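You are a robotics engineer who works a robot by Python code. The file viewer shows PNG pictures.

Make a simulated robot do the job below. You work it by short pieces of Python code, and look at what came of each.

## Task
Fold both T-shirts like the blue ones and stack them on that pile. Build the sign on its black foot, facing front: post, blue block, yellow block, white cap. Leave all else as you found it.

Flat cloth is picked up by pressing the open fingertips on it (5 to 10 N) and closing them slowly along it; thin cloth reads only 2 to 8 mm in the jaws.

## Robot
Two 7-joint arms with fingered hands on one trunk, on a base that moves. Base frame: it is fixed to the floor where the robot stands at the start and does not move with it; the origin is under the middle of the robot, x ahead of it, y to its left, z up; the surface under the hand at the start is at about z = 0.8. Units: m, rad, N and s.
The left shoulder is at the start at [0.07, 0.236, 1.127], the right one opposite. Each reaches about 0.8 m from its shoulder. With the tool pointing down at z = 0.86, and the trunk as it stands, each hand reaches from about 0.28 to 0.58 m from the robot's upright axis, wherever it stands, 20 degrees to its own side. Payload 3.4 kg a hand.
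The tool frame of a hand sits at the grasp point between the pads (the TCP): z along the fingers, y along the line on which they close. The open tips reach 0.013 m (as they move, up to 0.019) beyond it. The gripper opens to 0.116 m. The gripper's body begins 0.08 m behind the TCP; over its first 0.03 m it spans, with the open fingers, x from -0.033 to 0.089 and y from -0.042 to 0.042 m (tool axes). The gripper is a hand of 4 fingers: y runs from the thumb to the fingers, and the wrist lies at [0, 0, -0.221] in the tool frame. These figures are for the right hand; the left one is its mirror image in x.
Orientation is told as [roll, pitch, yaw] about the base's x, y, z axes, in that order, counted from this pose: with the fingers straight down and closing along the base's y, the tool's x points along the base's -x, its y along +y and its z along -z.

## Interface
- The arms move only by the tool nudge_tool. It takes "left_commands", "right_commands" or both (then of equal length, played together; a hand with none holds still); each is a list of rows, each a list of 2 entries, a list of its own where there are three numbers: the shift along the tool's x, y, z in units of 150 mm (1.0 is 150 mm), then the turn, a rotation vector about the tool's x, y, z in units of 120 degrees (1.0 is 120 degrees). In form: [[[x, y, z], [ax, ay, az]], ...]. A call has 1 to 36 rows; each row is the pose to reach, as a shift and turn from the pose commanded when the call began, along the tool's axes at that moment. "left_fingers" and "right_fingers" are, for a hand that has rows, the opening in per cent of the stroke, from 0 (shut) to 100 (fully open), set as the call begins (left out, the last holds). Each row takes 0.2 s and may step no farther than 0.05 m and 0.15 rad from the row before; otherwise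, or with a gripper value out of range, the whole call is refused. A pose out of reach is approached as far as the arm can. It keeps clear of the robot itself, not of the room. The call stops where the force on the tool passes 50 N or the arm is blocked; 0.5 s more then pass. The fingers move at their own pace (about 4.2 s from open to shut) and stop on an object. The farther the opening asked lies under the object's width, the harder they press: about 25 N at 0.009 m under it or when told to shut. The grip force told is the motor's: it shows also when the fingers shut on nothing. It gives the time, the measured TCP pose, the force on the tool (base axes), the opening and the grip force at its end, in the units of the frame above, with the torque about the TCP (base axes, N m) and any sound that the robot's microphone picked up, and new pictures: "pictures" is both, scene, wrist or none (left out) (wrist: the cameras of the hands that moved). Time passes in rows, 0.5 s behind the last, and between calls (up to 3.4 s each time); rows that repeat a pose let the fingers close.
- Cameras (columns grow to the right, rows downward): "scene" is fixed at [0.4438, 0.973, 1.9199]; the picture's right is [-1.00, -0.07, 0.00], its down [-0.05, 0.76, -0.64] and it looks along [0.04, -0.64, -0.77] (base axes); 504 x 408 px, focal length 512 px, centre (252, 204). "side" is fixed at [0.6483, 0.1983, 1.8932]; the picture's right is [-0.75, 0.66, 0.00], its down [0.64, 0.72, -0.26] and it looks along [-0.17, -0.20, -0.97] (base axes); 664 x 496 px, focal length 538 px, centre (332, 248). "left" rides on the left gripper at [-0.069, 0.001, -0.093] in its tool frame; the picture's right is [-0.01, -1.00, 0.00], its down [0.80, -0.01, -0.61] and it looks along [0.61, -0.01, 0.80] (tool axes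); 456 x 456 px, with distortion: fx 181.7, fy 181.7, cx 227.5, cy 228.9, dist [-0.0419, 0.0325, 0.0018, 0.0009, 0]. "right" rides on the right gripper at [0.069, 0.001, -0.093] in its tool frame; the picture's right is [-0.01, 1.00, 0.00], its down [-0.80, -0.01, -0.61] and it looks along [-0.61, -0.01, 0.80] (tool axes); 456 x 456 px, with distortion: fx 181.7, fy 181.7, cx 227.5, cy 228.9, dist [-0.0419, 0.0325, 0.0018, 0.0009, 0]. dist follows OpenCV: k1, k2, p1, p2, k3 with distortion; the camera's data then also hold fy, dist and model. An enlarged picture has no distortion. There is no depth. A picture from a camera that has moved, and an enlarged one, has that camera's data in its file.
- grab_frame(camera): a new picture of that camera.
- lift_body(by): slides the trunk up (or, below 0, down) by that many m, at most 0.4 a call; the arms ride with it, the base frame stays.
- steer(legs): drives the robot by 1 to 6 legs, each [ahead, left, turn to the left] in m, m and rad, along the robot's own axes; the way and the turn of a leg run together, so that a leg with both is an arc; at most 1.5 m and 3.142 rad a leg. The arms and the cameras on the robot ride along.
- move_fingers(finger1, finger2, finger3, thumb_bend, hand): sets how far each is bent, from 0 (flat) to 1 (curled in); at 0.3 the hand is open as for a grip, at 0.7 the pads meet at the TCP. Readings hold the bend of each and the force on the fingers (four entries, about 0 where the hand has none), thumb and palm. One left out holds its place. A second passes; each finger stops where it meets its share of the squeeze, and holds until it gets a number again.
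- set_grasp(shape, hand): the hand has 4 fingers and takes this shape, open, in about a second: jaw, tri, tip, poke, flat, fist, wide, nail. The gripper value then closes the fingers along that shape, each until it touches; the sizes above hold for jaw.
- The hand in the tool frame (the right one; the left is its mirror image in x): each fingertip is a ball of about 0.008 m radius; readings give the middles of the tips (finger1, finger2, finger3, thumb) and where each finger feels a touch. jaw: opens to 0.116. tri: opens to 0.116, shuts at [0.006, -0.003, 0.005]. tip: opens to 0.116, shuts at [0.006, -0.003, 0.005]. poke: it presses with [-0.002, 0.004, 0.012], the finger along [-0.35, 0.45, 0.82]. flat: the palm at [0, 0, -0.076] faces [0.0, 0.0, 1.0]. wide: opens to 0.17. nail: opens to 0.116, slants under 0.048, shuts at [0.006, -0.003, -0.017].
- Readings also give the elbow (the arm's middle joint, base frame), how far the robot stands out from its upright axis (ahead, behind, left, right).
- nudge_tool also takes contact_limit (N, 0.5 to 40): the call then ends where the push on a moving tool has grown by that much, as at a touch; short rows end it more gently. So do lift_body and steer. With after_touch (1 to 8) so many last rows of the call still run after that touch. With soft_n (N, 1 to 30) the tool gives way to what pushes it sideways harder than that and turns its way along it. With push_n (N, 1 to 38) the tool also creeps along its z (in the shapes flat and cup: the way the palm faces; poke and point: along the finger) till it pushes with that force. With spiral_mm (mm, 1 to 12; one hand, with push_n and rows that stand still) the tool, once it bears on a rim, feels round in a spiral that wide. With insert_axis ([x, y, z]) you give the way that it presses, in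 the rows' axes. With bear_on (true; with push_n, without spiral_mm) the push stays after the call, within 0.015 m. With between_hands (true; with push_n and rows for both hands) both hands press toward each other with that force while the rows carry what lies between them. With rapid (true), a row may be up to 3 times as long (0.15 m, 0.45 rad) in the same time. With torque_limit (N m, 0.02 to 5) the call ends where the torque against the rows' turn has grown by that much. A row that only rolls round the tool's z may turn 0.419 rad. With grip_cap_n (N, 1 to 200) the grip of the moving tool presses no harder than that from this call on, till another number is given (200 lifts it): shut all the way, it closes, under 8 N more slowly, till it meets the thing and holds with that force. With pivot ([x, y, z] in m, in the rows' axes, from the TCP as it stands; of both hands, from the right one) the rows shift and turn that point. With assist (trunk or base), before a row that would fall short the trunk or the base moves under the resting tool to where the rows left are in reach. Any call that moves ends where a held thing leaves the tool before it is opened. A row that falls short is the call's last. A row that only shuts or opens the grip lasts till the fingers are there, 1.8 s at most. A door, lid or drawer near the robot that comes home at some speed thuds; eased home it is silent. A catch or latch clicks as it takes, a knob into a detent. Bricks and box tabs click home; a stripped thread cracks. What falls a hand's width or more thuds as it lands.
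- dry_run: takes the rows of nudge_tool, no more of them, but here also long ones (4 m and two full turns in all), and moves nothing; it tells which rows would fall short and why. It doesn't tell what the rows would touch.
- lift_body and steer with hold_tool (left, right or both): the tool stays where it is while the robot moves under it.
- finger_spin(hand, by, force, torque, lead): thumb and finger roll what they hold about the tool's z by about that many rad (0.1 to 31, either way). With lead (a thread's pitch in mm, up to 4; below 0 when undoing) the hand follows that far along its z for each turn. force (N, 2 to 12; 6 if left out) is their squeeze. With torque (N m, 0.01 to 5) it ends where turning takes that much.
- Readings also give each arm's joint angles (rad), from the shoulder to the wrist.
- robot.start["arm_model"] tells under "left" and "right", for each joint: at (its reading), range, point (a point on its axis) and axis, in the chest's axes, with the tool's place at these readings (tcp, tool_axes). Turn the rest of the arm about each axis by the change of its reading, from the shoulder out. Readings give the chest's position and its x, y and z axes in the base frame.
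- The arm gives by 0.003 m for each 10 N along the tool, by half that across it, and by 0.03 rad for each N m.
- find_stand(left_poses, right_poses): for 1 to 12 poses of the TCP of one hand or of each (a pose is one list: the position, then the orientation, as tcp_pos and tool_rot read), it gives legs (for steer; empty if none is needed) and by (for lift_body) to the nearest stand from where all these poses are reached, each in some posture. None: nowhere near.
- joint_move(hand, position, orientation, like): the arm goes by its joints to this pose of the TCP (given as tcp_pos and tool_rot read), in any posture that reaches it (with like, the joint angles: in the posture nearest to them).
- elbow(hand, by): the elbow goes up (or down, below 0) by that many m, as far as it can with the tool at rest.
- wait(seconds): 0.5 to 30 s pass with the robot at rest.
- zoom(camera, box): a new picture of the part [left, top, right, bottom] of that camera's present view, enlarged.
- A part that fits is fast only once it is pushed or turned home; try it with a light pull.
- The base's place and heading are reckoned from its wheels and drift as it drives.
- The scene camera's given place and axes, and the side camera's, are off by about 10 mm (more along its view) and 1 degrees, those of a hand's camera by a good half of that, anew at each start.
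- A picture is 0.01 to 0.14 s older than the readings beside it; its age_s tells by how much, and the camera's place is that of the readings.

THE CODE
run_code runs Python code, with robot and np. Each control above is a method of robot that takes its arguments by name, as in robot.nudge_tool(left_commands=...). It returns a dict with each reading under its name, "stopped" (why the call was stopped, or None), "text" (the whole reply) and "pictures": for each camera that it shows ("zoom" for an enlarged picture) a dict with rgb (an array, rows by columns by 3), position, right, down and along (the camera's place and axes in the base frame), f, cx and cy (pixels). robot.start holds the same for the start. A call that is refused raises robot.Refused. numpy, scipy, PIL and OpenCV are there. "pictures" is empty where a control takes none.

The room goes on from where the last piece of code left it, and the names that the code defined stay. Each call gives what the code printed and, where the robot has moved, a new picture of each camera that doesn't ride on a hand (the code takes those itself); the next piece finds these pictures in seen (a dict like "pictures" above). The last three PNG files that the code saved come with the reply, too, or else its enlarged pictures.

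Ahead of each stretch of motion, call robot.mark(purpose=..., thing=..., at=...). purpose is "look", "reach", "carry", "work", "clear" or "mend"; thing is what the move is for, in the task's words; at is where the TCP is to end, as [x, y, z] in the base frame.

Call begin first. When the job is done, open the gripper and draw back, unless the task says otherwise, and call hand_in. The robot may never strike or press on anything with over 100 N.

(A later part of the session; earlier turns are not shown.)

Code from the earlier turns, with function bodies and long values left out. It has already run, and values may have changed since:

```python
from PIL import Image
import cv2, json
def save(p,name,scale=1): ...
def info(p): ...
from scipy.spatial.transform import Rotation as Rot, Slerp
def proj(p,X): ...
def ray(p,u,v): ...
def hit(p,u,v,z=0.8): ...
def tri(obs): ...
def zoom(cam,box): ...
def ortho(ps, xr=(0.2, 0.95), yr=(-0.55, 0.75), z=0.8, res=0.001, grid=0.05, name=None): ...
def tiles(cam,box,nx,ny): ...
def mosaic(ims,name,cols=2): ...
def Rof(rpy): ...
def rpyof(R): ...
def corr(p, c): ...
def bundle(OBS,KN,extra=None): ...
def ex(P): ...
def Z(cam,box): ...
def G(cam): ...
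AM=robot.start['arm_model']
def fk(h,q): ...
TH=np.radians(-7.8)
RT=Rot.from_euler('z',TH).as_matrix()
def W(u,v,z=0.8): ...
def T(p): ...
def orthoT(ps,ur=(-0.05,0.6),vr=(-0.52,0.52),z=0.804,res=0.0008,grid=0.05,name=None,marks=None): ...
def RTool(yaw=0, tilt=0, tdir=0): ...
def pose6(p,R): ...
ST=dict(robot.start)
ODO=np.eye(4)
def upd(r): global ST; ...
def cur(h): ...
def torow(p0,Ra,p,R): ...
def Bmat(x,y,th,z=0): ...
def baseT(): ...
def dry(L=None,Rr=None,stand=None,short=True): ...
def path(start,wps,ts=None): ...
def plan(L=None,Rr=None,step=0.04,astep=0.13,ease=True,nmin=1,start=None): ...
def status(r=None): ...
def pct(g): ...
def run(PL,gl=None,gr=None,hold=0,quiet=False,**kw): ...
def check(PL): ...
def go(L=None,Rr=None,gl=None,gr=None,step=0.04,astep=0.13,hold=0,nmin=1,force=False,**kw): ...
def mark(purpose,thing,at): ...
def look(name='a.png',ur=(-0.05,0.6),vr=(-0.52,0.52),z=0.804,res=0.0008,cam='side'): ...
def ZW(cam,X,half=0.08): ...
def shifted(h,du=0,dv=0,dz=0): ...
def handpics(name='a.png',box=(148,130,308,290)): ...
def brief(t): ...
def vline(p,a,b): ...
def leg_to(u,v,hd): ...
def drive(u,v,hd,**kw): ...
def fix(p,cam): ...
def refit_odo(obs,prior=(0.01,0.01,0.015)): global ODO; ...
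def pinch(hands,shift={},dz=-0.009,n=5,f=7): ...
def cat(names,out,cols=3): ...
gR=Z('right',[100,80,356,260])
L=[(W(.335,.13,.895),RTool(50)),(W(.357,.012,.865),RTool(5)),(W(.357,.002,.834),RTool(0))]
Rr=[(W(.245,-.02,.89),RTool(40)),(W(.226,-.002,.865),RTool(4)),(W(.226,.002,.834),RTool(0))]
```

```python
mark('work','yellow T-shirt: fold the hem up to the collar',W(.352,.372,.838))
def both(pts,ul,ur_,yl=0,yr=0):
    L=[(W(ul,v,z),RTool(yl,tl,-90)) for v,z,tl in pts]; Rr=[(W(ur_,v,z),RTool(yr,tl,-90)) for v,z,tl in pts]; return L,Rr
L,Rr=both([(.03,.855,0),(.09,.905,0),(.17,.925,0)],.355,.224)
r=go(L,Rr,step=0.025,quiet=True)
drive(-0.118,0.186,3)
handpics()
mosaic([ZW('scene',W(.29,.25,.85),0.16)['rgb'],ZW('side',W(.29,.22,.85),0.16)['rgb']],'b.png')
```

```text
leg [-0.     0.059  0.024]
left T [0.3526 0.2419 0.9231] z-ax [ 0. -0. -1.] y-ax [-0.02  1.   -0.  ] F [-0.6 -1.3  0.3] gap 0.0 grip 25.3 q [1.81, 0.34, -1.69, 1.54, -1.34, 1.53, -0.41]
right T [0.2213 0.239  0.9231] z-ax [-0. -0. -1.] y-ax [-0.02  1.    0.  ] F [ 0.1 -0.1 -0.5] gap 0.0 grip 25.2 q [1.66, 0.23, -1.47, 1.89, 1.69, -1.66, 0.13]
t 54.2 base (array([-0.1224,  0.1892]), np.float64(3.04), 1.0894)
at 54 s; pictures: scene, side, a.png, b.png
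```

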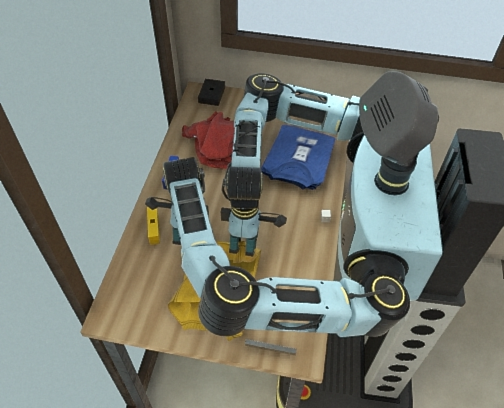

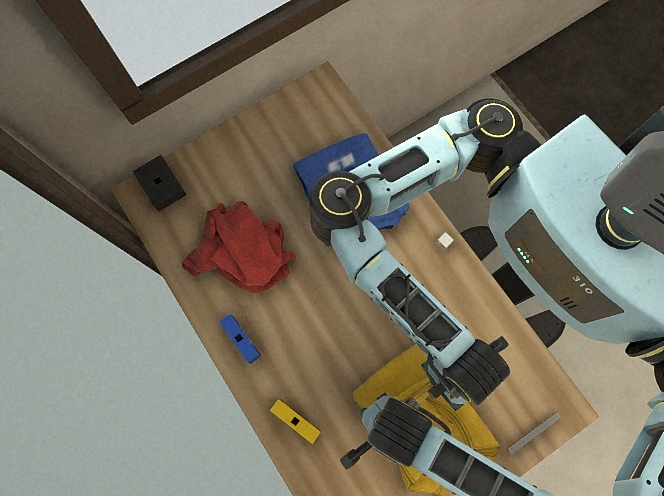

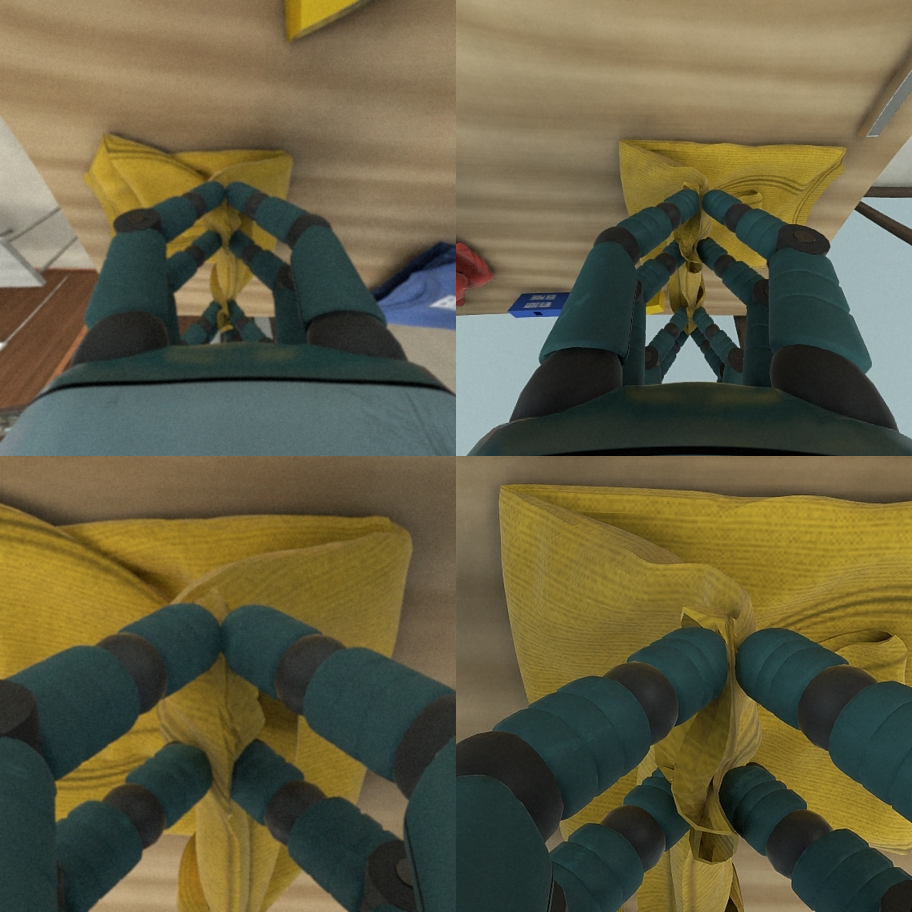

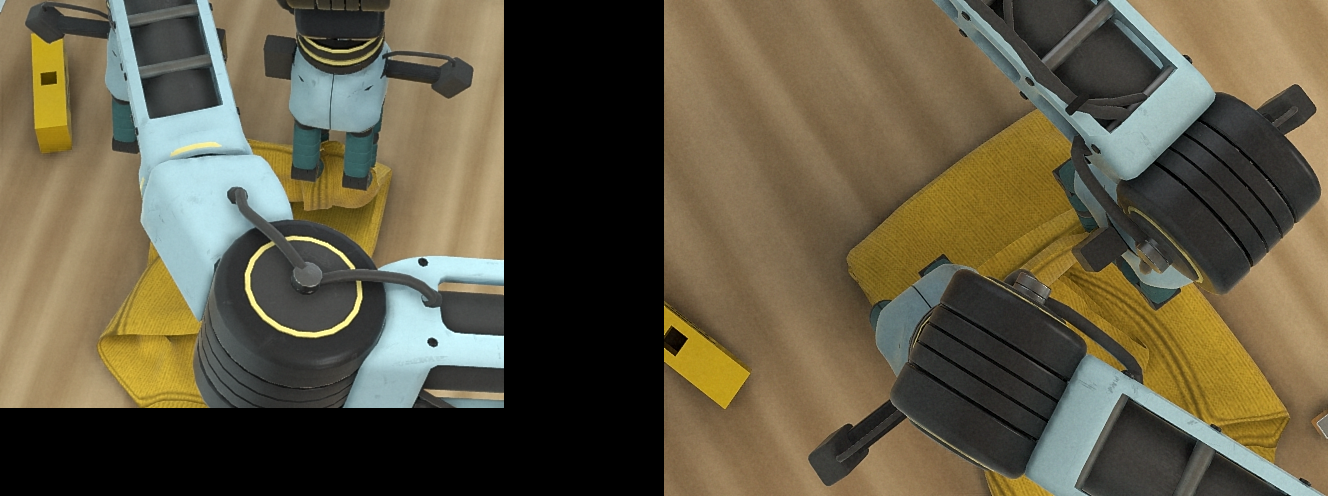

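```python
L,Rr=both([(.31,.895,0),(.357,.858,0),(.374,.833,0)],.353,.223)
PL=plan(L,Rr,step=0.02); print(check(PL))
r=run(PL,quiet=True)
held=[G('left')['rgb'],G('right')['rgb']]
mark('clear','yellow T-shirt',W(.345,.40,.85))
L,Rr=both([(.386,.832,0),(.402,.833,0),(.405,.853,0)],.353,.223)
PL=plan(L[:1],Rr[:1],step=0.003,ease=False); P2=plan(L[1:],Rr[1:],step=0.01,start={'left':L[0],'right':Rr[0]})
PL={h:PL[h]+P2[h] for h in PL}; t=check(PL); print(t)
if 'every' in t: r=run(PL,gl=0.034,gr=0.034)
handpics(); mosaic(held,'b.png')
```

```text
every row is in reach
every row is in reach
left T [0.3531 0.4052 0.8523] z-ax [-0.  0. -1.] y-ax [-0.  1.  0.] F [-0.7  0.4 -0.4] gap 0.034 grip 0.1 q [1.73, 0.81, -1.81, 1.76, -1.49, 1.43, -0.69]
right T [0.2229 0.4053 0.8527] z-ax [-0. -0. -1.] y-ax [-0.  1.  0.] F [ 0.1 -0.1 -0.5] gap 0.034 grip 0.0 q [1.55, -0.39, -1.6, 1.14, 1.56, -1.54, 0.02]
   left joints allow a turn about the tool's z of : [2.269, -3.665]
   right joints allow a turn about the tool's z of : [2.967, -2.967]
t 59.9 base (array([-0.1225,  0.1892]), np.float64(2.93), 1.0894)
at 60 s; pictures: scene, side, a.png, b.png
```

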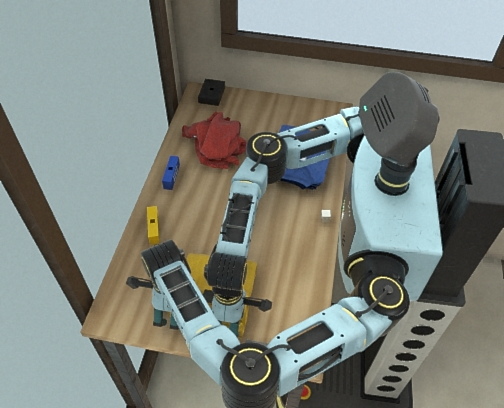

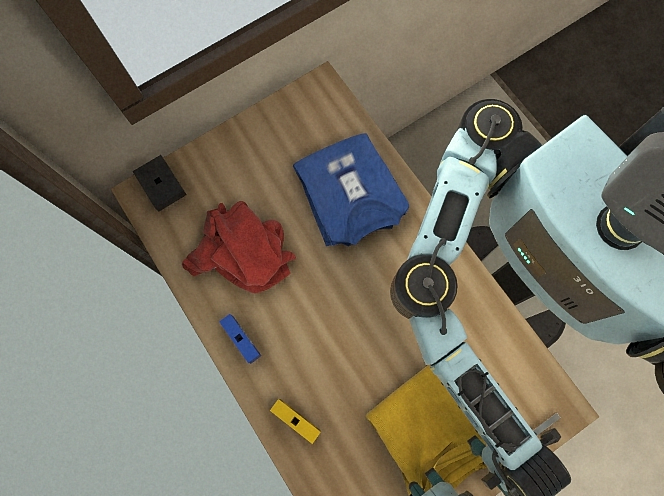

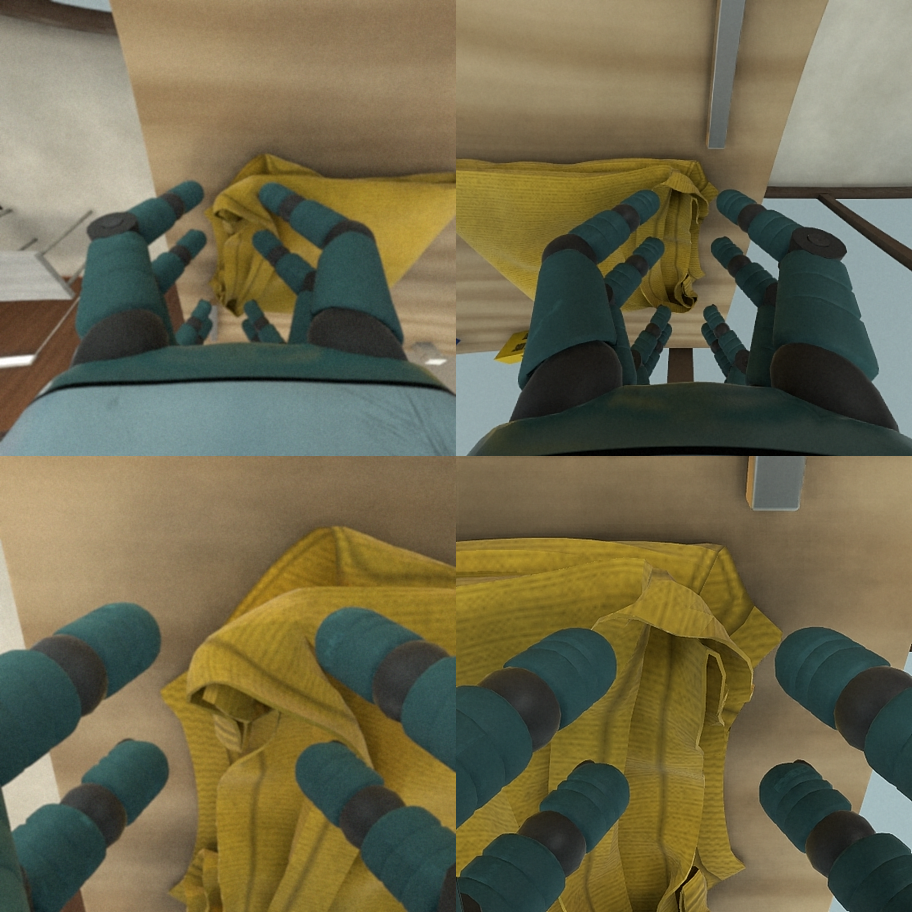

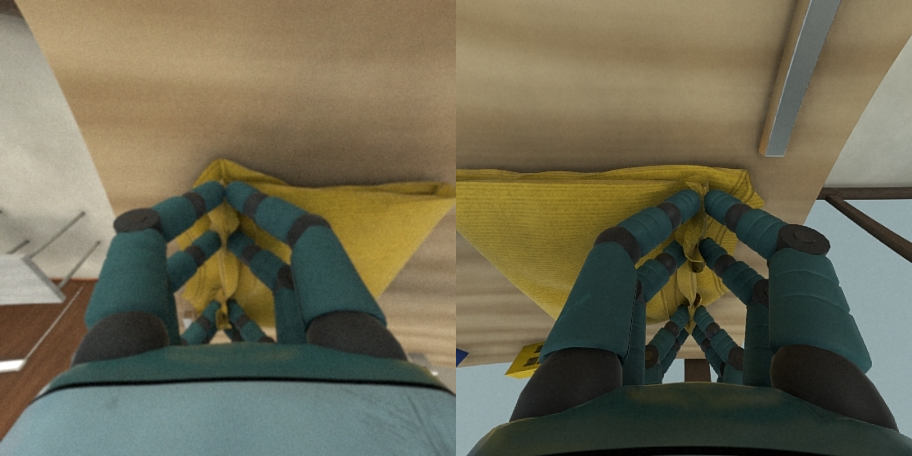

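```python
def orthos(items,out,**kw):
    ims=[]
    for p in items:
        orthoT(p,name='/tmp/o.png',**kw); ims.append(np.array(Image.open('/tmp/o.png').convert('RGB')))
    mosaic(ims,out,len(ims))
orthos([Z('left',[130,100,400,370]),Z('right',[30,100,300,370]),ZW('side',W(.29,.3),0.15)],'a.png',ur=(0.16,0.42),vr=(0.18,0.46),z=0.808,res=0.00055,grid=0.02)
pz=ZW('side',W(.13,-.18,.83),0.15); pc=ZW('scene',W(.13,-.18,.83),0.13)
mosaic([pz['rgb'],pc['rgb']],'b.png')
orthos([pz,pc],'c.png',ur=(0.0,0.28),vr=(-0.33,-0.02),z=0.825,res=0.0005,grid=0.02)
```

```text
at 60 s; pictures: b.png, o.png, c.png
```

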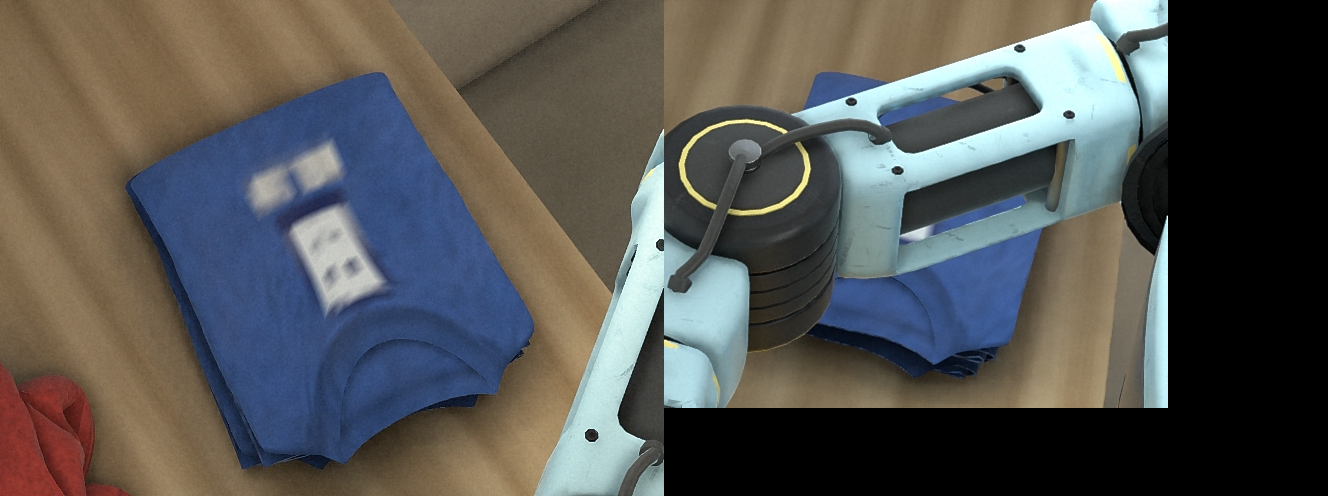

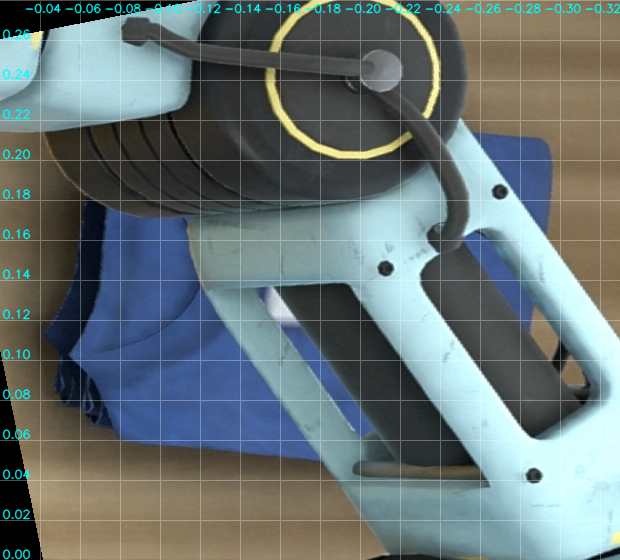

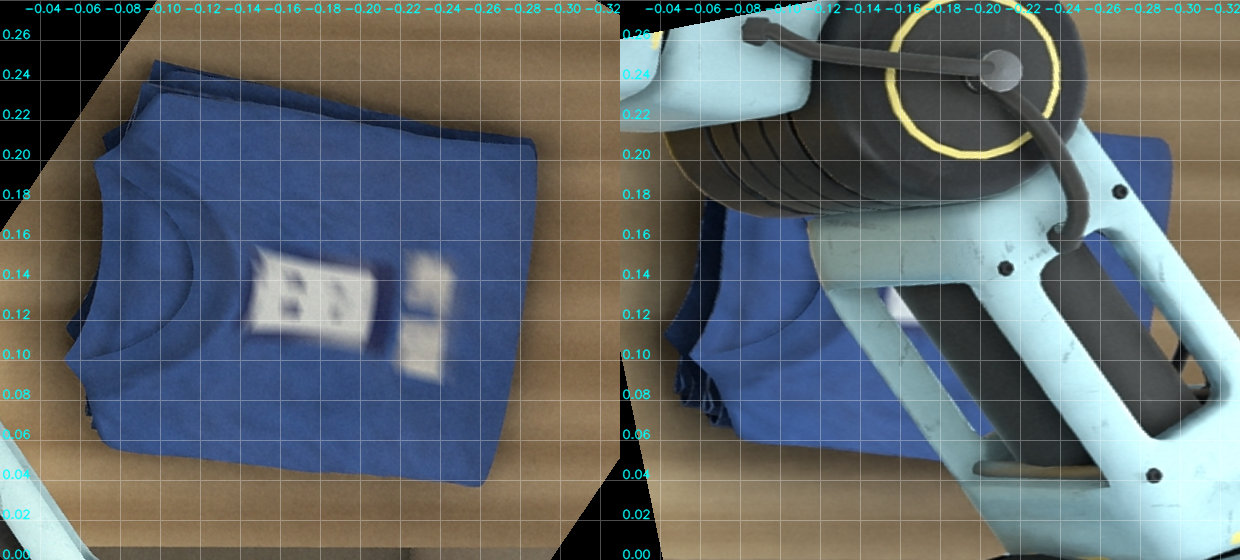

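```python
def orthoT(ps,ur=(-0.05,0.6),vr=(-0.52,0.52),z=0.804,res=0.0008,grid=0.05,name=None):
    qs=[]
    for p in (ps if isinstance(ps,list) else [ps]):
        q=dict(p); q['position']=T(p['position'])
        for k in ('right','down','along'): q[k]=RT.T@np.array(p[k])
        qs.append(q)
    out=ortho(qs,xr=ur,yr=vr,z=z,res=res,grid=0)
    if grid:
        ov=out.copy(); us=np.arange(np.ceil(ur[0]/grid)*grid,ur[1],grid); vs=np.arange(np.ceil(vr[0]/grid)*grid,vr[1],grid)
        for g in us: i=int(round((ur[1]-g)/res)); cv2.line(ov,(0,i),(ov.shape[1],i),(255,255,255),1)
        for g in vs: j=int(round((vr[1]-g)/res)); cv2.line(ov,(j,0),(j,ov.shape[0]),(255,255,255),1)
        out=cv2.addWeighted(ov,0.22,out,0.78,0)
        for g in us: i=int(round((ur[1]-g)/res)); cv2.putText(out,'%d'%round(g*100),(2,i+4),0,0.4,(0,255,255),1,cv2.LINE_AA)
        for g in vs: j=int(round((vr[1]-g)/res)); cv2.putText(out,'%d'%round(g*100),(j-9,12),0,0.38,(0,255,255),1,cv2.LINE_AA)
    if name: Image.fromarray(out).save(name)
    return out
def orthos(items,out,cols=None,**kw): mosaic([orthoT(p,**kw) for p in items],out,cols or len(items))
orthos([Z('left',[130,100,400,370]),Z('right',[30,100,300,370]),ZW('side',W(.29,.3),0.15)],'a.png',ur=(0.16,0.42),vr=(0.18,0.46),z=0.808,res=0.00055,grid=0.02)
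print(T(tri([(pz,499,394),(pc,940-664,366)])[0]),T(tri([(pz,128,183),(pc,818-664,73)])[0]))
```

```text
[ 0.09946206 -0.05010263  0.82844289] [ 0.20899355 -0.28301547  0.83328726]
at 60 s; pictures: a.png
```

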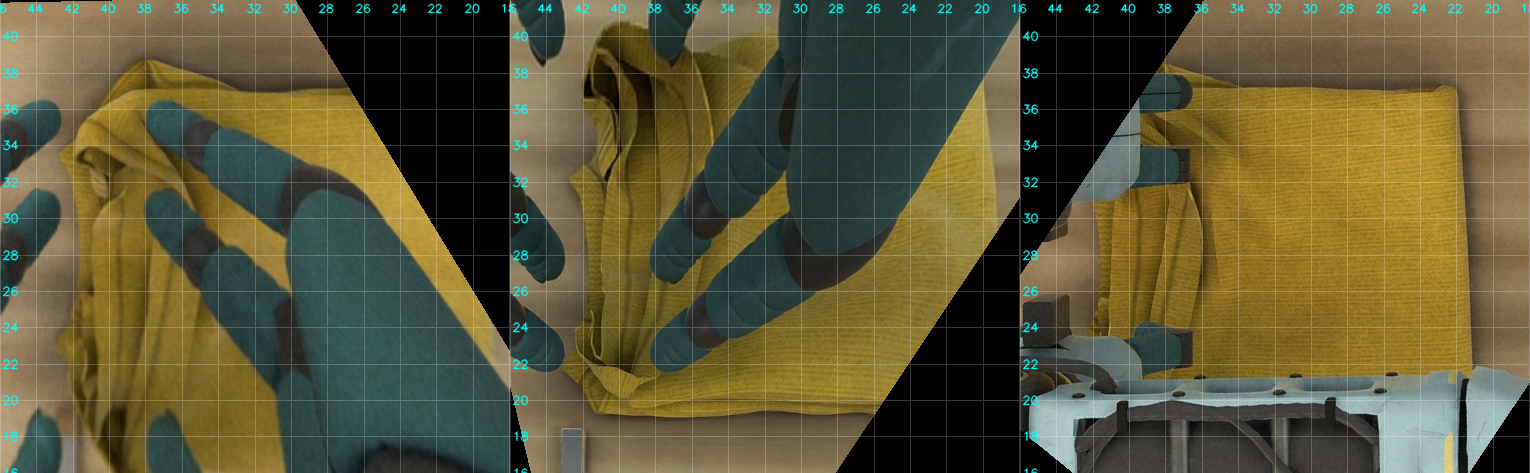

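```python
def rel(pose,stand):
    if stand is None: return pose
    u,v,hd,cz=stand; p=W(u,v,0); x,y,th=ST['robot x, y, heading']
    M=ODO@Bmat(x,y,th,ST['chest position'][2])@np.linalg.inv(Bmat(p[0],p[1],TH+np.radians(hd),cz))
    return (M[:3,:3]@pose[0]+M[:3,3],M[:3,:3]@pose[1])
def chestM():
    M=np.eye(4); M[:3,:3]=np.array(ST['chest axes']).T; M[:3,3]=ST['chest position']; return ODO@M
def iksim(h,poses,q=None,stands=None):
    q=np.array(ST[h+'_joint angles'] if q is None else q,float); C=chestM(); Ci=np.linalg.inv(C); out=[]
    lim=np.array(AM[h]['range'])
    for i,ps in enumerate(poses):
        sd=stands[i] if stands else None
        p,R=rel(ps,sd); p=Ci[:3,:3]@p+Ci[:3,3]; R=Ci[:3,:3]@R
        for it in range(80):
            pp,RR,pts,axs=fk(h,q); e=np.r_[p-pp,0.3*Rot.from_matrix(R@RR.T).as_rotvec()]
            n=np.linalg.norm(e)
            if n<3e-4: break
            e*=min(1,0.03/n); J=np.vstack([np.cross(axs,pp-pts).T,0.3*axs.T])
            q=q+J.T@np.linalg.solve(J@J.T+1e-4*np.eye(6),e)
        el=C[:3,:3]@pts[3]+C[:3,3]
        if sd is not None:
            pw=W(sd[0],sd[1],0); el=(Bmat(pw[0],pw[1],TH+np.radians(sd[2]),sd[3])@np.r_[pts[3],1])[:3]
        out.append((q.copy(),T(el),n,np.min(np.minimum(q-lim[:,0],lim[:,1]-q))))
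    return out
def pairpose(c,phi,z,yl,yr,tilt=0,tdir=0,offL=(0.06,-0.008),offR=(-0.059,0.0)):
    Rz=Rot.from_euler('z',np.radians(phi)).as_matrix()[:2,:2]
    a=np.array(c)+Rz@offL; b=np.array(c)+Rz@offR
    return (W(a[0],a[1],z),RTool(yl,tilt,tdir)),(W(b[0],b[1],z),RTool(yr,tilt,tdir))
def seqtest(seq,show=True):
    L=[s[0][0] for s in seq]; Rr=[s[0][1] for s in seq]; S=[s[1] for s in seq]
    print(brief(dry([rel(p,s) for p,s in zip(L,S)],[rel(p,s) for p,s in zip(Rr,S)])))
    if show:
        a=iksim('left',L,stands=S); b=iksim('right',Rr,stands=S)
        for i in range(len(seq)): print(i+1,'L',np.round(a[i][0],2),np.round(a[i][1],2),'R',np.round(b[i][0],2),np.round(b[i][1],2))
gL0=(W(.343,.397,.815),RTool(-12,4,-90)); gR0=(W(.224,.402,.815),RTool(22,4,-90))
u0,v0=baseT()[0]; h0=baseT()[1]
SP=(-0.21,0.06,0,1.2)
seq=[((gL0,gR0),None),
 (pairpose((.283,.33),0,.93,-8,12),None),
 (pairpose((.283,.26),0,1.06,0,0),(u0,v0,h0,1.2)),
 (pairpose((.2,.13),0,1.06,0,0),SP),
 (pairpose((.19,.06),45,1.06,40,38),SP),
 (pairpose((.18,-.02),90,1.06,80,75,8,-90),SP),
 (pairpose((.15,-.12),135,1.05,120,110,18,-95),SP),
 (pairpose((.123,-.272),173,1.01,155,135,30,-97),SP),
 (pairpose((.135,-.18),173,.94,155,138,30,-97),SP),
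 (pairpose((.142,-.11),173,.86,155,142,25,-97),SP),
 (pairpose((.146,-.07),173,.86,155,142,15,-97),SP)]
seqtest(seq)
```

```text
left hand would fall short: row 8 (row 8: joint 2 at its end (1 is at the shoulder); short by 0.009 m and 0.035 rad | right hand would fall short: row 1 (row 1: joint 2 at its end (1 is at the shoulder); short by 0.029 m and 0.314 rad
1 L [ 1.65  0.84 -1.83  1.78 -1.52  1.31 -0.91] [0.13 0.62 1.1 ] R [ 1.49 -0.47 -1.68  1.01  1.54 -1.54 -0.42] [0.18 0.12 1.07]
2 L [ 1.84  0.6  -1.71  1.71 -1.35  1.56 -0.67] [0.17 0.57 1.15] R [ 1.67 -0.11 -1.46  1.51  1.66 -1.67 -0.11] [0.23 0.03 1.12]
3 L [ 1.86  0.38 -1.68  1.57 -1.3   1.57 -0.44] [0.18 0.51 1.27] R [ 1.68  0.14 -1.42  1.78  1.71 -1.71  0.13] [ 0.23 -0.04  1.24]
4 L [ 1.87  0.45 -1.69  1.62 -1.3   1.58 -0.42] [0.11 0.39 1.27] R [ 1.69  0.08 -1.42  1.71  1.71 -1.71  0.08] [ 0.13 -0.17  1.24]
5 L [ 1.92  0.39 -1.73  1.66 -1.25  1.53  0.36] [0.11 0.37 1.29] R [ 1.62  0.48 -1.36  2.03  1.72 -1.76 -0.67] [ 0.11 -0.28  1.22]
6 L [ 1.96  0.36 -1.73  1.81 -1.19  1.34  1.22] [0.1  0.36 1.3 ] R [ 1.61  0.7  -1.36  2.04  1.68 -1.91 -1.53] [ 0.08 -0.33  1.22]
7 L [ 2.01  0.11 -1.74  1.83 -1.16  1.05  2.16] [0.11 0.3  1.31] R [ 1.61  0.85 -1.41  2.05  1.58 -2.02 -2.31] [ 0.06 -0.36  1.21]
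8 L [ 1.92 -0.46 -1.8   1.32 -1.15  0.77  2.81] [0.08 0.15 1.27] R [ 1.57  1.12 -1.56  2.13  1.33 -2.05 -2.98] [ 0.   -0.41  1.2 ]
9 L [ 1.93 -0.22 -2.02  1.71 -1.31  0.51  2.94] [0.11 0.21 1.28] R [ 1.43  0.78 -1.64  1.98  1.29 -1.97 -2.78] [ 0.07 -0.35  1.17]
10 L [ 1.91 -0.2  -2.25  1.81 -1.47  0.36  3.05] [0.11 0.22 1.27] R [ 1.3   0.56 -1.69  1.79  1.2  -1.8  -2.77] [ 0.09 -0.3   1.13]
11 L [ 1.95 -0.18 -2.24  1.85 -1.36  0.53  2.96] [0.11 0.22 1.28] R [ 1.27  0.56 -1.62  1.81  1.23 -1.68 -2.77] [ 0.09 -0.3   1.13]
at 60 s; pictures: scene, side
```

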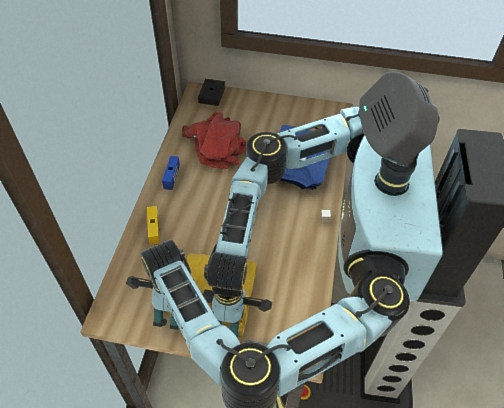

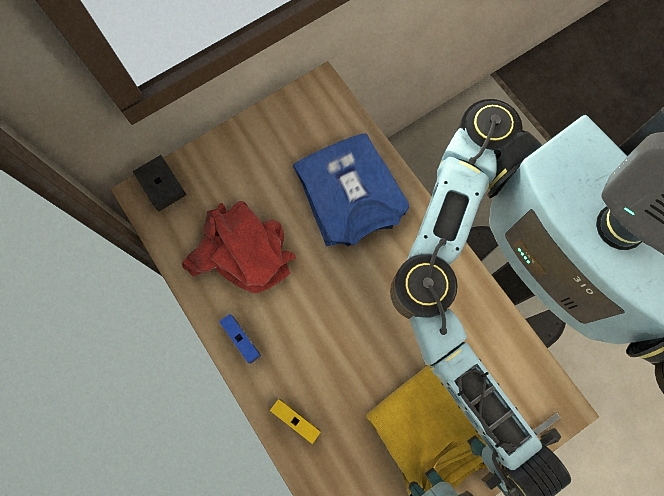

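```python
S1=(-0.122,0.181,8.5,1.09)
for SP in [(-0.21,0.035,0,1.24),(-0.23,0.03,0,1.24)]:
  seq=[((gL0,gR0),S1),
   (pairpose((.283,.33),0,.93,-8,12),S1),
   (pairpose((.283,.26),0,1.06,0,0),S1[:3]+(1.24,)),
   (pairpose((.19,.10),0,1.06,0,0),SP),
   (pairpose((.19,.04),45,1.06,38,35),SP),
   (pairpose((.18,-.03),90,1.06,78,70,8,-90),SP),
   (pairpose((.15,-.13),135,1.05,118,104,18,-95),SP),
   (pairpose((.123,-.272),173,1.01,150,130,28,-97),SP),
   (pairpose((.135,-.18),173,.94,150,138,28,-97),SP),
   (pairpose((.142,-.11),173,.86,150,145,22,-97),SP),
   (pairpose((.146,-.07),173,.86,153,148,10,-97),SP)]
  seqtest(seq)
```

```text
every row is in reach
1 L [ 1.63  0.69 -1.81  1.67 -1.5   1.32 -0.97] [0.11 0.61 1.1 ] R [ 1.49 -0.36 -1.68  1.11  1.54 -1.54 -0.34] [0.2  0.11 1.07]
2 L [ 1.82  0.46 -1.69  1.6  -1.35  1.55 -0.74] [0.14 0.56 1.15] R [ 1.67 -0.01 -1.47  1.58  1.67 -1.67 -0.03] [0.24 0.03 1.12]
3 L [ 1.79  0.25 -1.71  1.49 -1.35  1.51 -0.5 ] [0.17 0.5  1.3 ] R [ 1.63  0.25 -1.5   1.88  1.65 -1.64  0.21] [ 0.25 -0.04  1.26]
4 L [ 1.81  0.45 -1.73  1.68 -1.36  1.5  -0.37] [0.11 0.36 1.3 ] R [ 1.63  0.11 -1.5   1.79  1.65 -1.64  0.12] [ 0.13 -0.2   1.26]
5 L [ 1.85  0.42 -1.76  1.7  -1.33  1.47  0.34] [0.11 0.35 1.31] R [ 1.6   0.48 -1.47  2.04  1.65 -1.66 -0.61] [ 0.11 -0.3   1.25]
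6 L [ 1.88  0.41 -1.76  1.87 -1.29  1.29  1.2 ] [0.11 0.35 1.32] R [ 1.62  0.67 -1.49  2.05  1.63 -1.79 -1.42] [ 0.09 -0.35  1.25]
7 L [ 1.89  0.16 -1.76  1.9  -1.32  1.03  2.18] [0.12 0.28 1.32] R [ 1.63  0.81 -1.57  2.05  1.55 -1.9  -2.16] [ 0.07 -0.38  1.25]
8 L [ 1.77 -0.39 -1.81  1.42 -1.37  0.81  2.82] [0.1  0.14 1.28] R [ 1.6   1.05 -1.72  2.12  1.33 -1.91 -2.8 ] [ 0.02 -0.43  1.24]
9 L [ 1.76 -0.14 -2.02  1.75 -1.56  0.59  2.94] [0.12 0.21 1.28] R [ 1.46  0.7  -1.77  1.93  1.3  -1.82 -2.72] [ 0.08 -0.36  1.21]
10 L [ 1.7  -0.09 -2.23  1.8  -1.72  0.52  3.  ] [0.13 0.22 1.26] R [ 1.31  0.48 -1.81  1.71  1.22 -1.63 -2.79] [ 0.1  -0.3   1.17]
11 L [ 1.76 -0.12 -2.23  1.82 -1.57  0.7   2.99] [0.12 0.21 1.27] R [ 1.28  0.51 -1.74  1.75  1.23 -1.48 -2.85] [ 0.1  -0.31  1.16]
every row is in reach
1 L [ 1.63  0.69 -1.81  1.67 -1.5   1.32 -0.97] [0.11 0.61 1.1 ] R [ 1.49 -0.36 -1.68  1.11  1.54 -1.54 -0.34] [0.2  0.11 1.07]
2 L [ 1.82  0.46 -1.69  1.6  -1.35  1.55 -0.74] [0.14 0.56 1.15] R [ 1.67 -0.01 -1.47  1.58  1.67 -1.67 -0.03] [0.24 0.03 1.12]
3 L [ 1.79  0.25 -1.71  1.49 -1.35  1.51 -0.5 ] [0.17 0.5  1.3 ] R [ 1.63  0.25 -1.5   1.88  1.65 -1.64  0.21] [ 0.25 -0.04  1.26]
4 L [ 1.8   0.44 -1.73  1.6  -1.36  1.51 -0.43] [0.09 0.36 1.3 ] R [ 1.63  0.09 -1.5   1.71  1.64 -1.64  0.05] [ 0.11 -0.2   1.26]
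5 L [ 1.84  0.4  -1.76  1.62 -1.33  1.48  0.28] [0.09 0.35 1.31] R [ 1.61  0.45 -1.47  1.96  1.64 -1.66 -0.67] [ 0.09 -0.3   1.25]
6 L [ 1.87  0.41 -1.76  1.81 -1.29  1.31  1.13] [0.09 0.35 1.31] R [ 1.62  0.63 -1.5   1.96  1.61 -1.78 -1.47] [ 0.07 -0.35  1.26]
7 L [ 1.88  0.18 -1.77  1.85 -1.3   1.05  2.1 ] [0.1  0.29 1.32] R [ 1.64  0.76 -1.58  1.96  1.54 -1.89 -2.2 ] [ 0.05 -0.38  1.25]
8 L [ 1.76 -0.36 -1.81  1.39 -1.34  0.82  2.74] [0.08 0.14 1.28] R [ 1.62  0.99 -1.73  2.03  1.34 -1.9  -2.82] [ 0.01 -0.42  1.24]
9 L [ 1.73 -0.11 -2.01  1.71 -1.51  0.61  2.84] [0.1  0.21 1.27] R [ 1.47  0.65 -1.78  1.83  1.31 -1.81 -2.77] [ 0.07 -0.35  1.21]
10 L [ 1.67 -0.05 -2.21  1.76 -1.65  0.54  2.88] [0.11 0.23 1.25] R [ 1.32  0.43 -1.81  1.61  1.25 -1.62 -2.84] [ 0.09 -0.3   1.17]
11 L [ 1.74 -0.08 -2.22  1.78 -1.54  0.72  2.89] [0.11 0.22 1.27] R [ 1.3   0.47 -1.75  1.65  1.26 -1.47 -2.9 ] [ 0.08 -0.31  1.17]
at 60 s; pictures: scene, side
```

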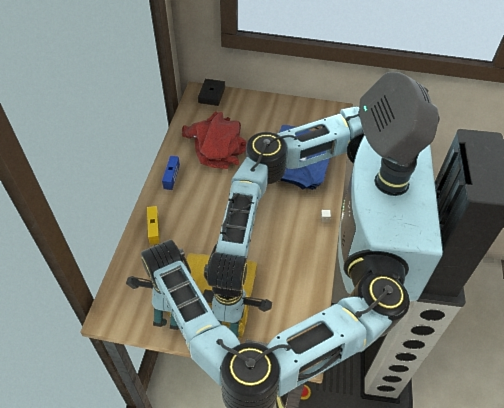

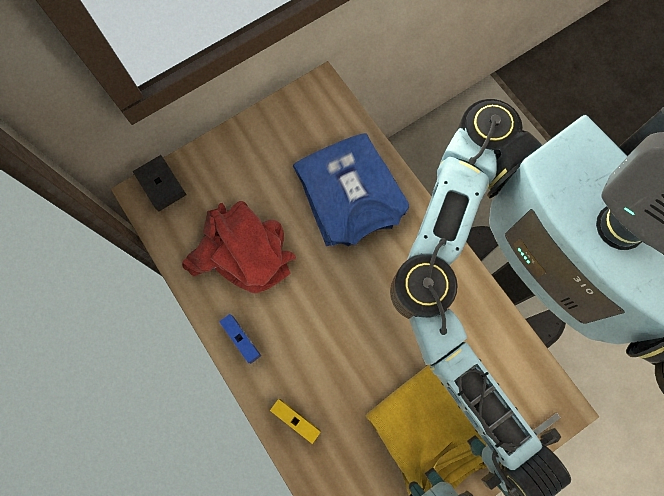

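```python
mark('reach','yellow T-shirt: collar end of the packet',W(.344,.397,.817))
drive(-0.122,0.181,9,hold_tool='both')
gL0=(W(.345,.397,.836),RTool(-12,4,-102)); gR0=(W(.229,.399,.836),RTool(22,4,-68))
print(check(plan([gL0,(gL0[0]-[0,0,.024],gL0[1])],[gR0,(gR0[0]-[0,0,.024],gR0[1])])))
r=go([gL0],[gR0],gl=0.038,gr=0.038,step=0.015)
handpics()
```

```text
leg [-0.    -0.008  0.106]
left T [0.3534 0.4048 0.8526] z-ax [ 0.  0. -1.] y-ax [-0.  1. -0.] F [-0.9  0.4  0.1] gap 0.0342 grip 0.1 q [1.7, 0.65, -1.78, 1.64, -1.48, 1.43, -0.76]
right T [0.2227 0.4052 0.853 ] z-ax [-0. -0. -1.] y-ax [-0.  1.  0.] F [-0.1  0.3 -0.1] gap 0.0342 grip 0.1 q [1.54, -0.28, -1.59, 1.24, 1.55, -1.55, 0.1]
t 61.5 base (array([-0.1199,  0.1776]), np.float64(9.0), 1.0894)
every row is in reach
left T [0.3451 0.3967 0.8366] z-ax [-0.01 -0.07 -1.  ] y-ax [ 0.21  0.98 -0.07] F [-0.1 -0.1 -0.1] gap 0.038 grip 0.1 q [1.66, 0.68, -1.77, 1.66, -1.46, 1.38, -0.98]
right T [0.2289 0.3987 0.8358] z-ax [ 0.02 -0.06 -1.  ] y-ax [-0.37  0.93 -0.07] F [-0.2  0.5  0.5] gap 0.038 grip 0.1 q [1.52, -0.31, -1.63, 1.18, 1.53, -1.58, -0.3]
   left joints allow a turn about the tool's z of : [1.92, -4.014]
   right joints allow a turn about the tool's z of : [3.316, -2.618]
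t 62.9 base (array([-0.1199,  0.1776]), np.float64(9.0), 1.0894)
at 63 s; pictures: scene, side, a.png
```

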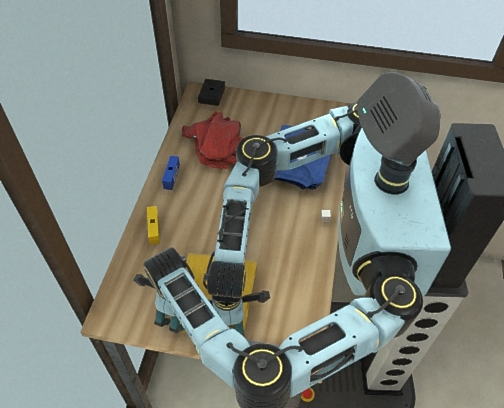

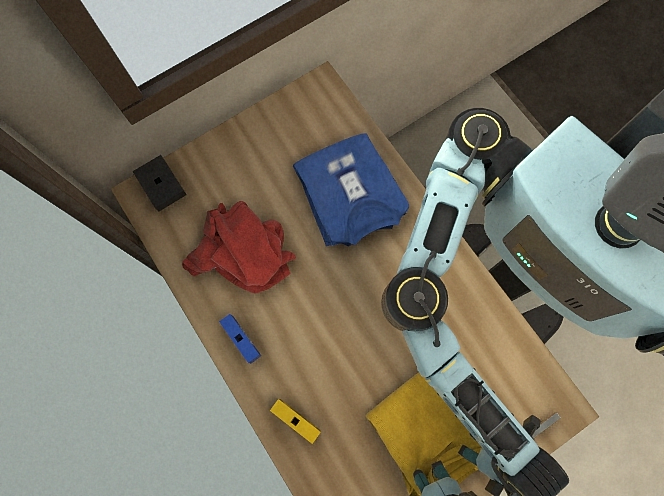

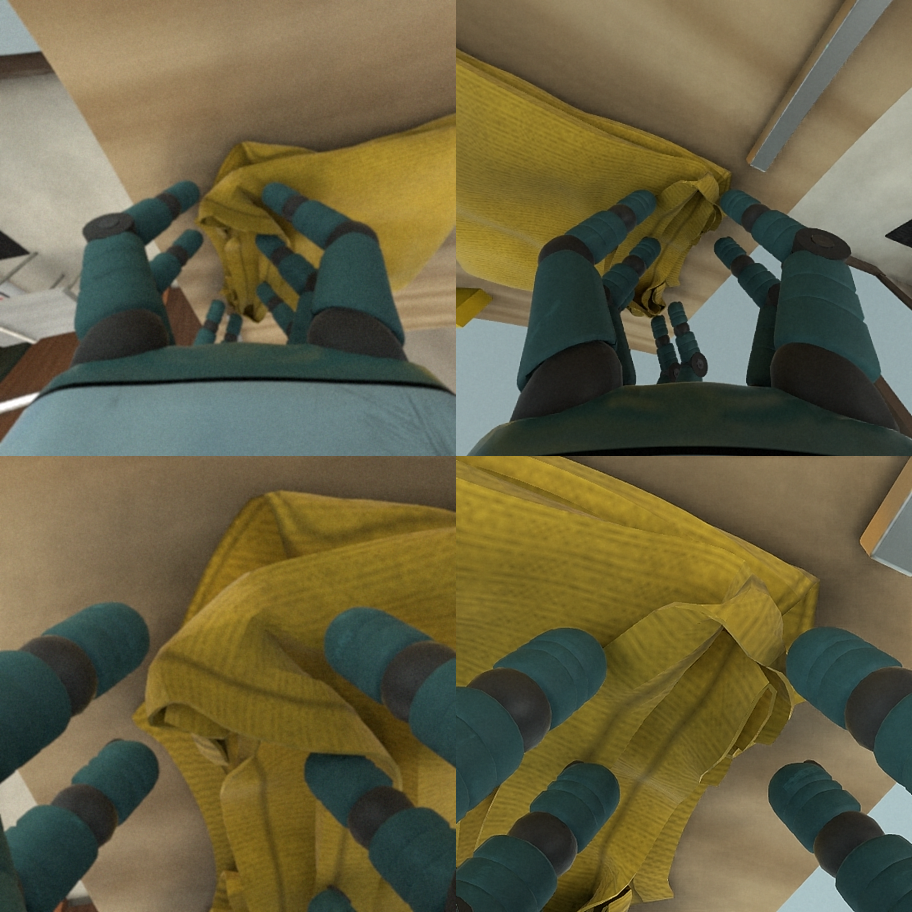

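```python
mark('work','yellow T-shirt: pinch the collar end',W(.344,.387,.817))
r=pinch(['left','right'],{'left':(-0.0025,-0.012),'right':(0.0045,-0.011)},dz=-0.017,n=6,f=8)
handpics()
```

```text
pressed [(array([0.3449, 0.3958, 0.8168]), 10.6), (array([0.2283, 0.3986, 0.8182]), 10.2)]
left T [0.3423 0.3845 0.8179] z-ax [-0.01 -0.07 -1.  ] y-ax [ 0.21  0.98 -0.07] F [-0.6  1.1  6.6] gap 0.009 grip 24.8 q [1.62, 0.65, -1.78, 1.66, -1.49, 1.34, -0.95]
right T [0.2332 0.387  0.8189] z-ax [ 0.03 -0.06 -1.  ] y-ax [-0.37  0.93 -0.07] F [0.5 0.1 7.1] gap 0.013 grip 25.0 q [1.49, -0.27, -1.65, 1.22, 1.5, -1.55, -0.3]
   left joints allow a turn about the tool's z of : [1.92, -4.014]
   right joints allow a turn about the tool's z of : [3.316, -2.618]
t 66.9 base (array([-0.1199,  0.1776]), np.float64(9.0), 1.0894)
at 67 s; pictures: scene, side, a.png
```

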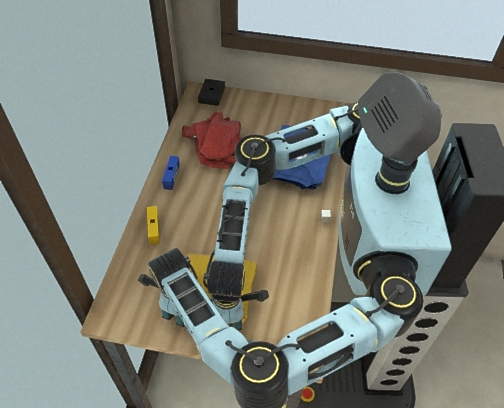

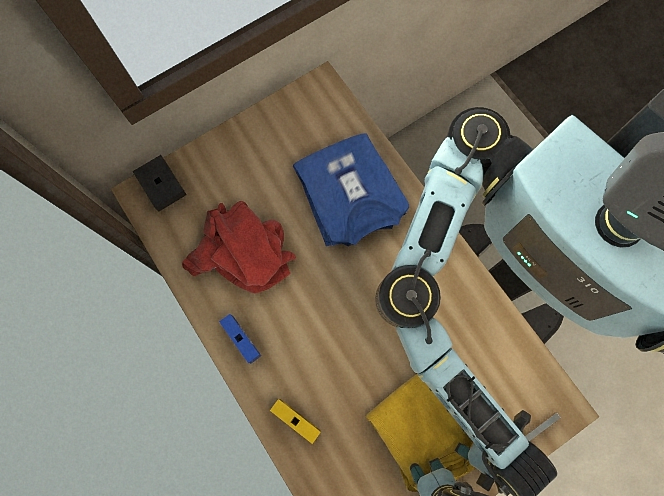

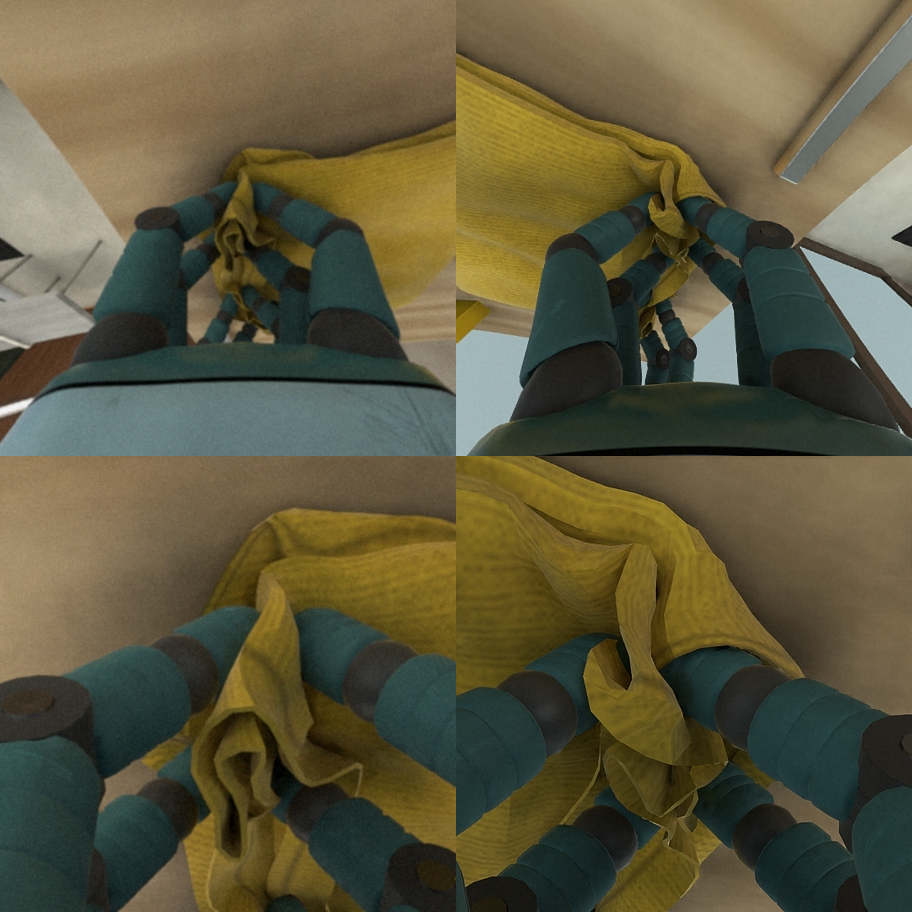

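```python
mark('carry','yellow T-shirt: to the blue pile',W(.2,-.115,.86))
OL=(0.0555,-0.001); OR=(-0.0555,0.001)
def pp(c,phi,z,yl,yr,tilt=0,tdir=0): return pairpose(c,phi,z,yl,yr,tilt,tdir,OL,OR)
def gop(seq,**kw): return go([s[0] for s in seq],[s[1] for s in seq],**kw)
r=gop([pp((.2875,.378),0,.85,-11,20,3,-90),pp((.2875,.335),0,.92,-8,14)],step=0.02)
handpics()
mosaic([ZW('scene',W(.29,.33,.87),0.14)['rgb'],ZW('side',W(.29,.30,.85),0.14)['rgb']],'b.png')
```

```text
left T [0.3431 0.3337 0.9169] z-ax [-0.  0. -1.] y-ax [ 0.14  0.99 -0.  ] F [-0.5  0.4 -0.8] gap 0.009 grip 25.6 q [1.77, 0.49, -1.68, 1.63, -1.4, 1.55, -0.75]
right T [0.2324 0.3366 0.9177] z-ax [-0. -0. -1.] y-ax [-0.25  0.97 -0.  ] F [ 0.5 -0.  -0.4] gap 0.013 grip 25.3 q [1.61, -0.02, -1.46, 1.56, 1.61, -1.68, -0.08]
   left joints allow a turn about the tool's z of : [2.269, -3.84]
   right joints allow a turn about the tool's z of : [3.142, -2.793]
t 69.5 base (array([-0.1199,  0.1776]), np.float64(9.0), 1.0937)
at 70 s; pictures: scene, side, a.png, b.png
```

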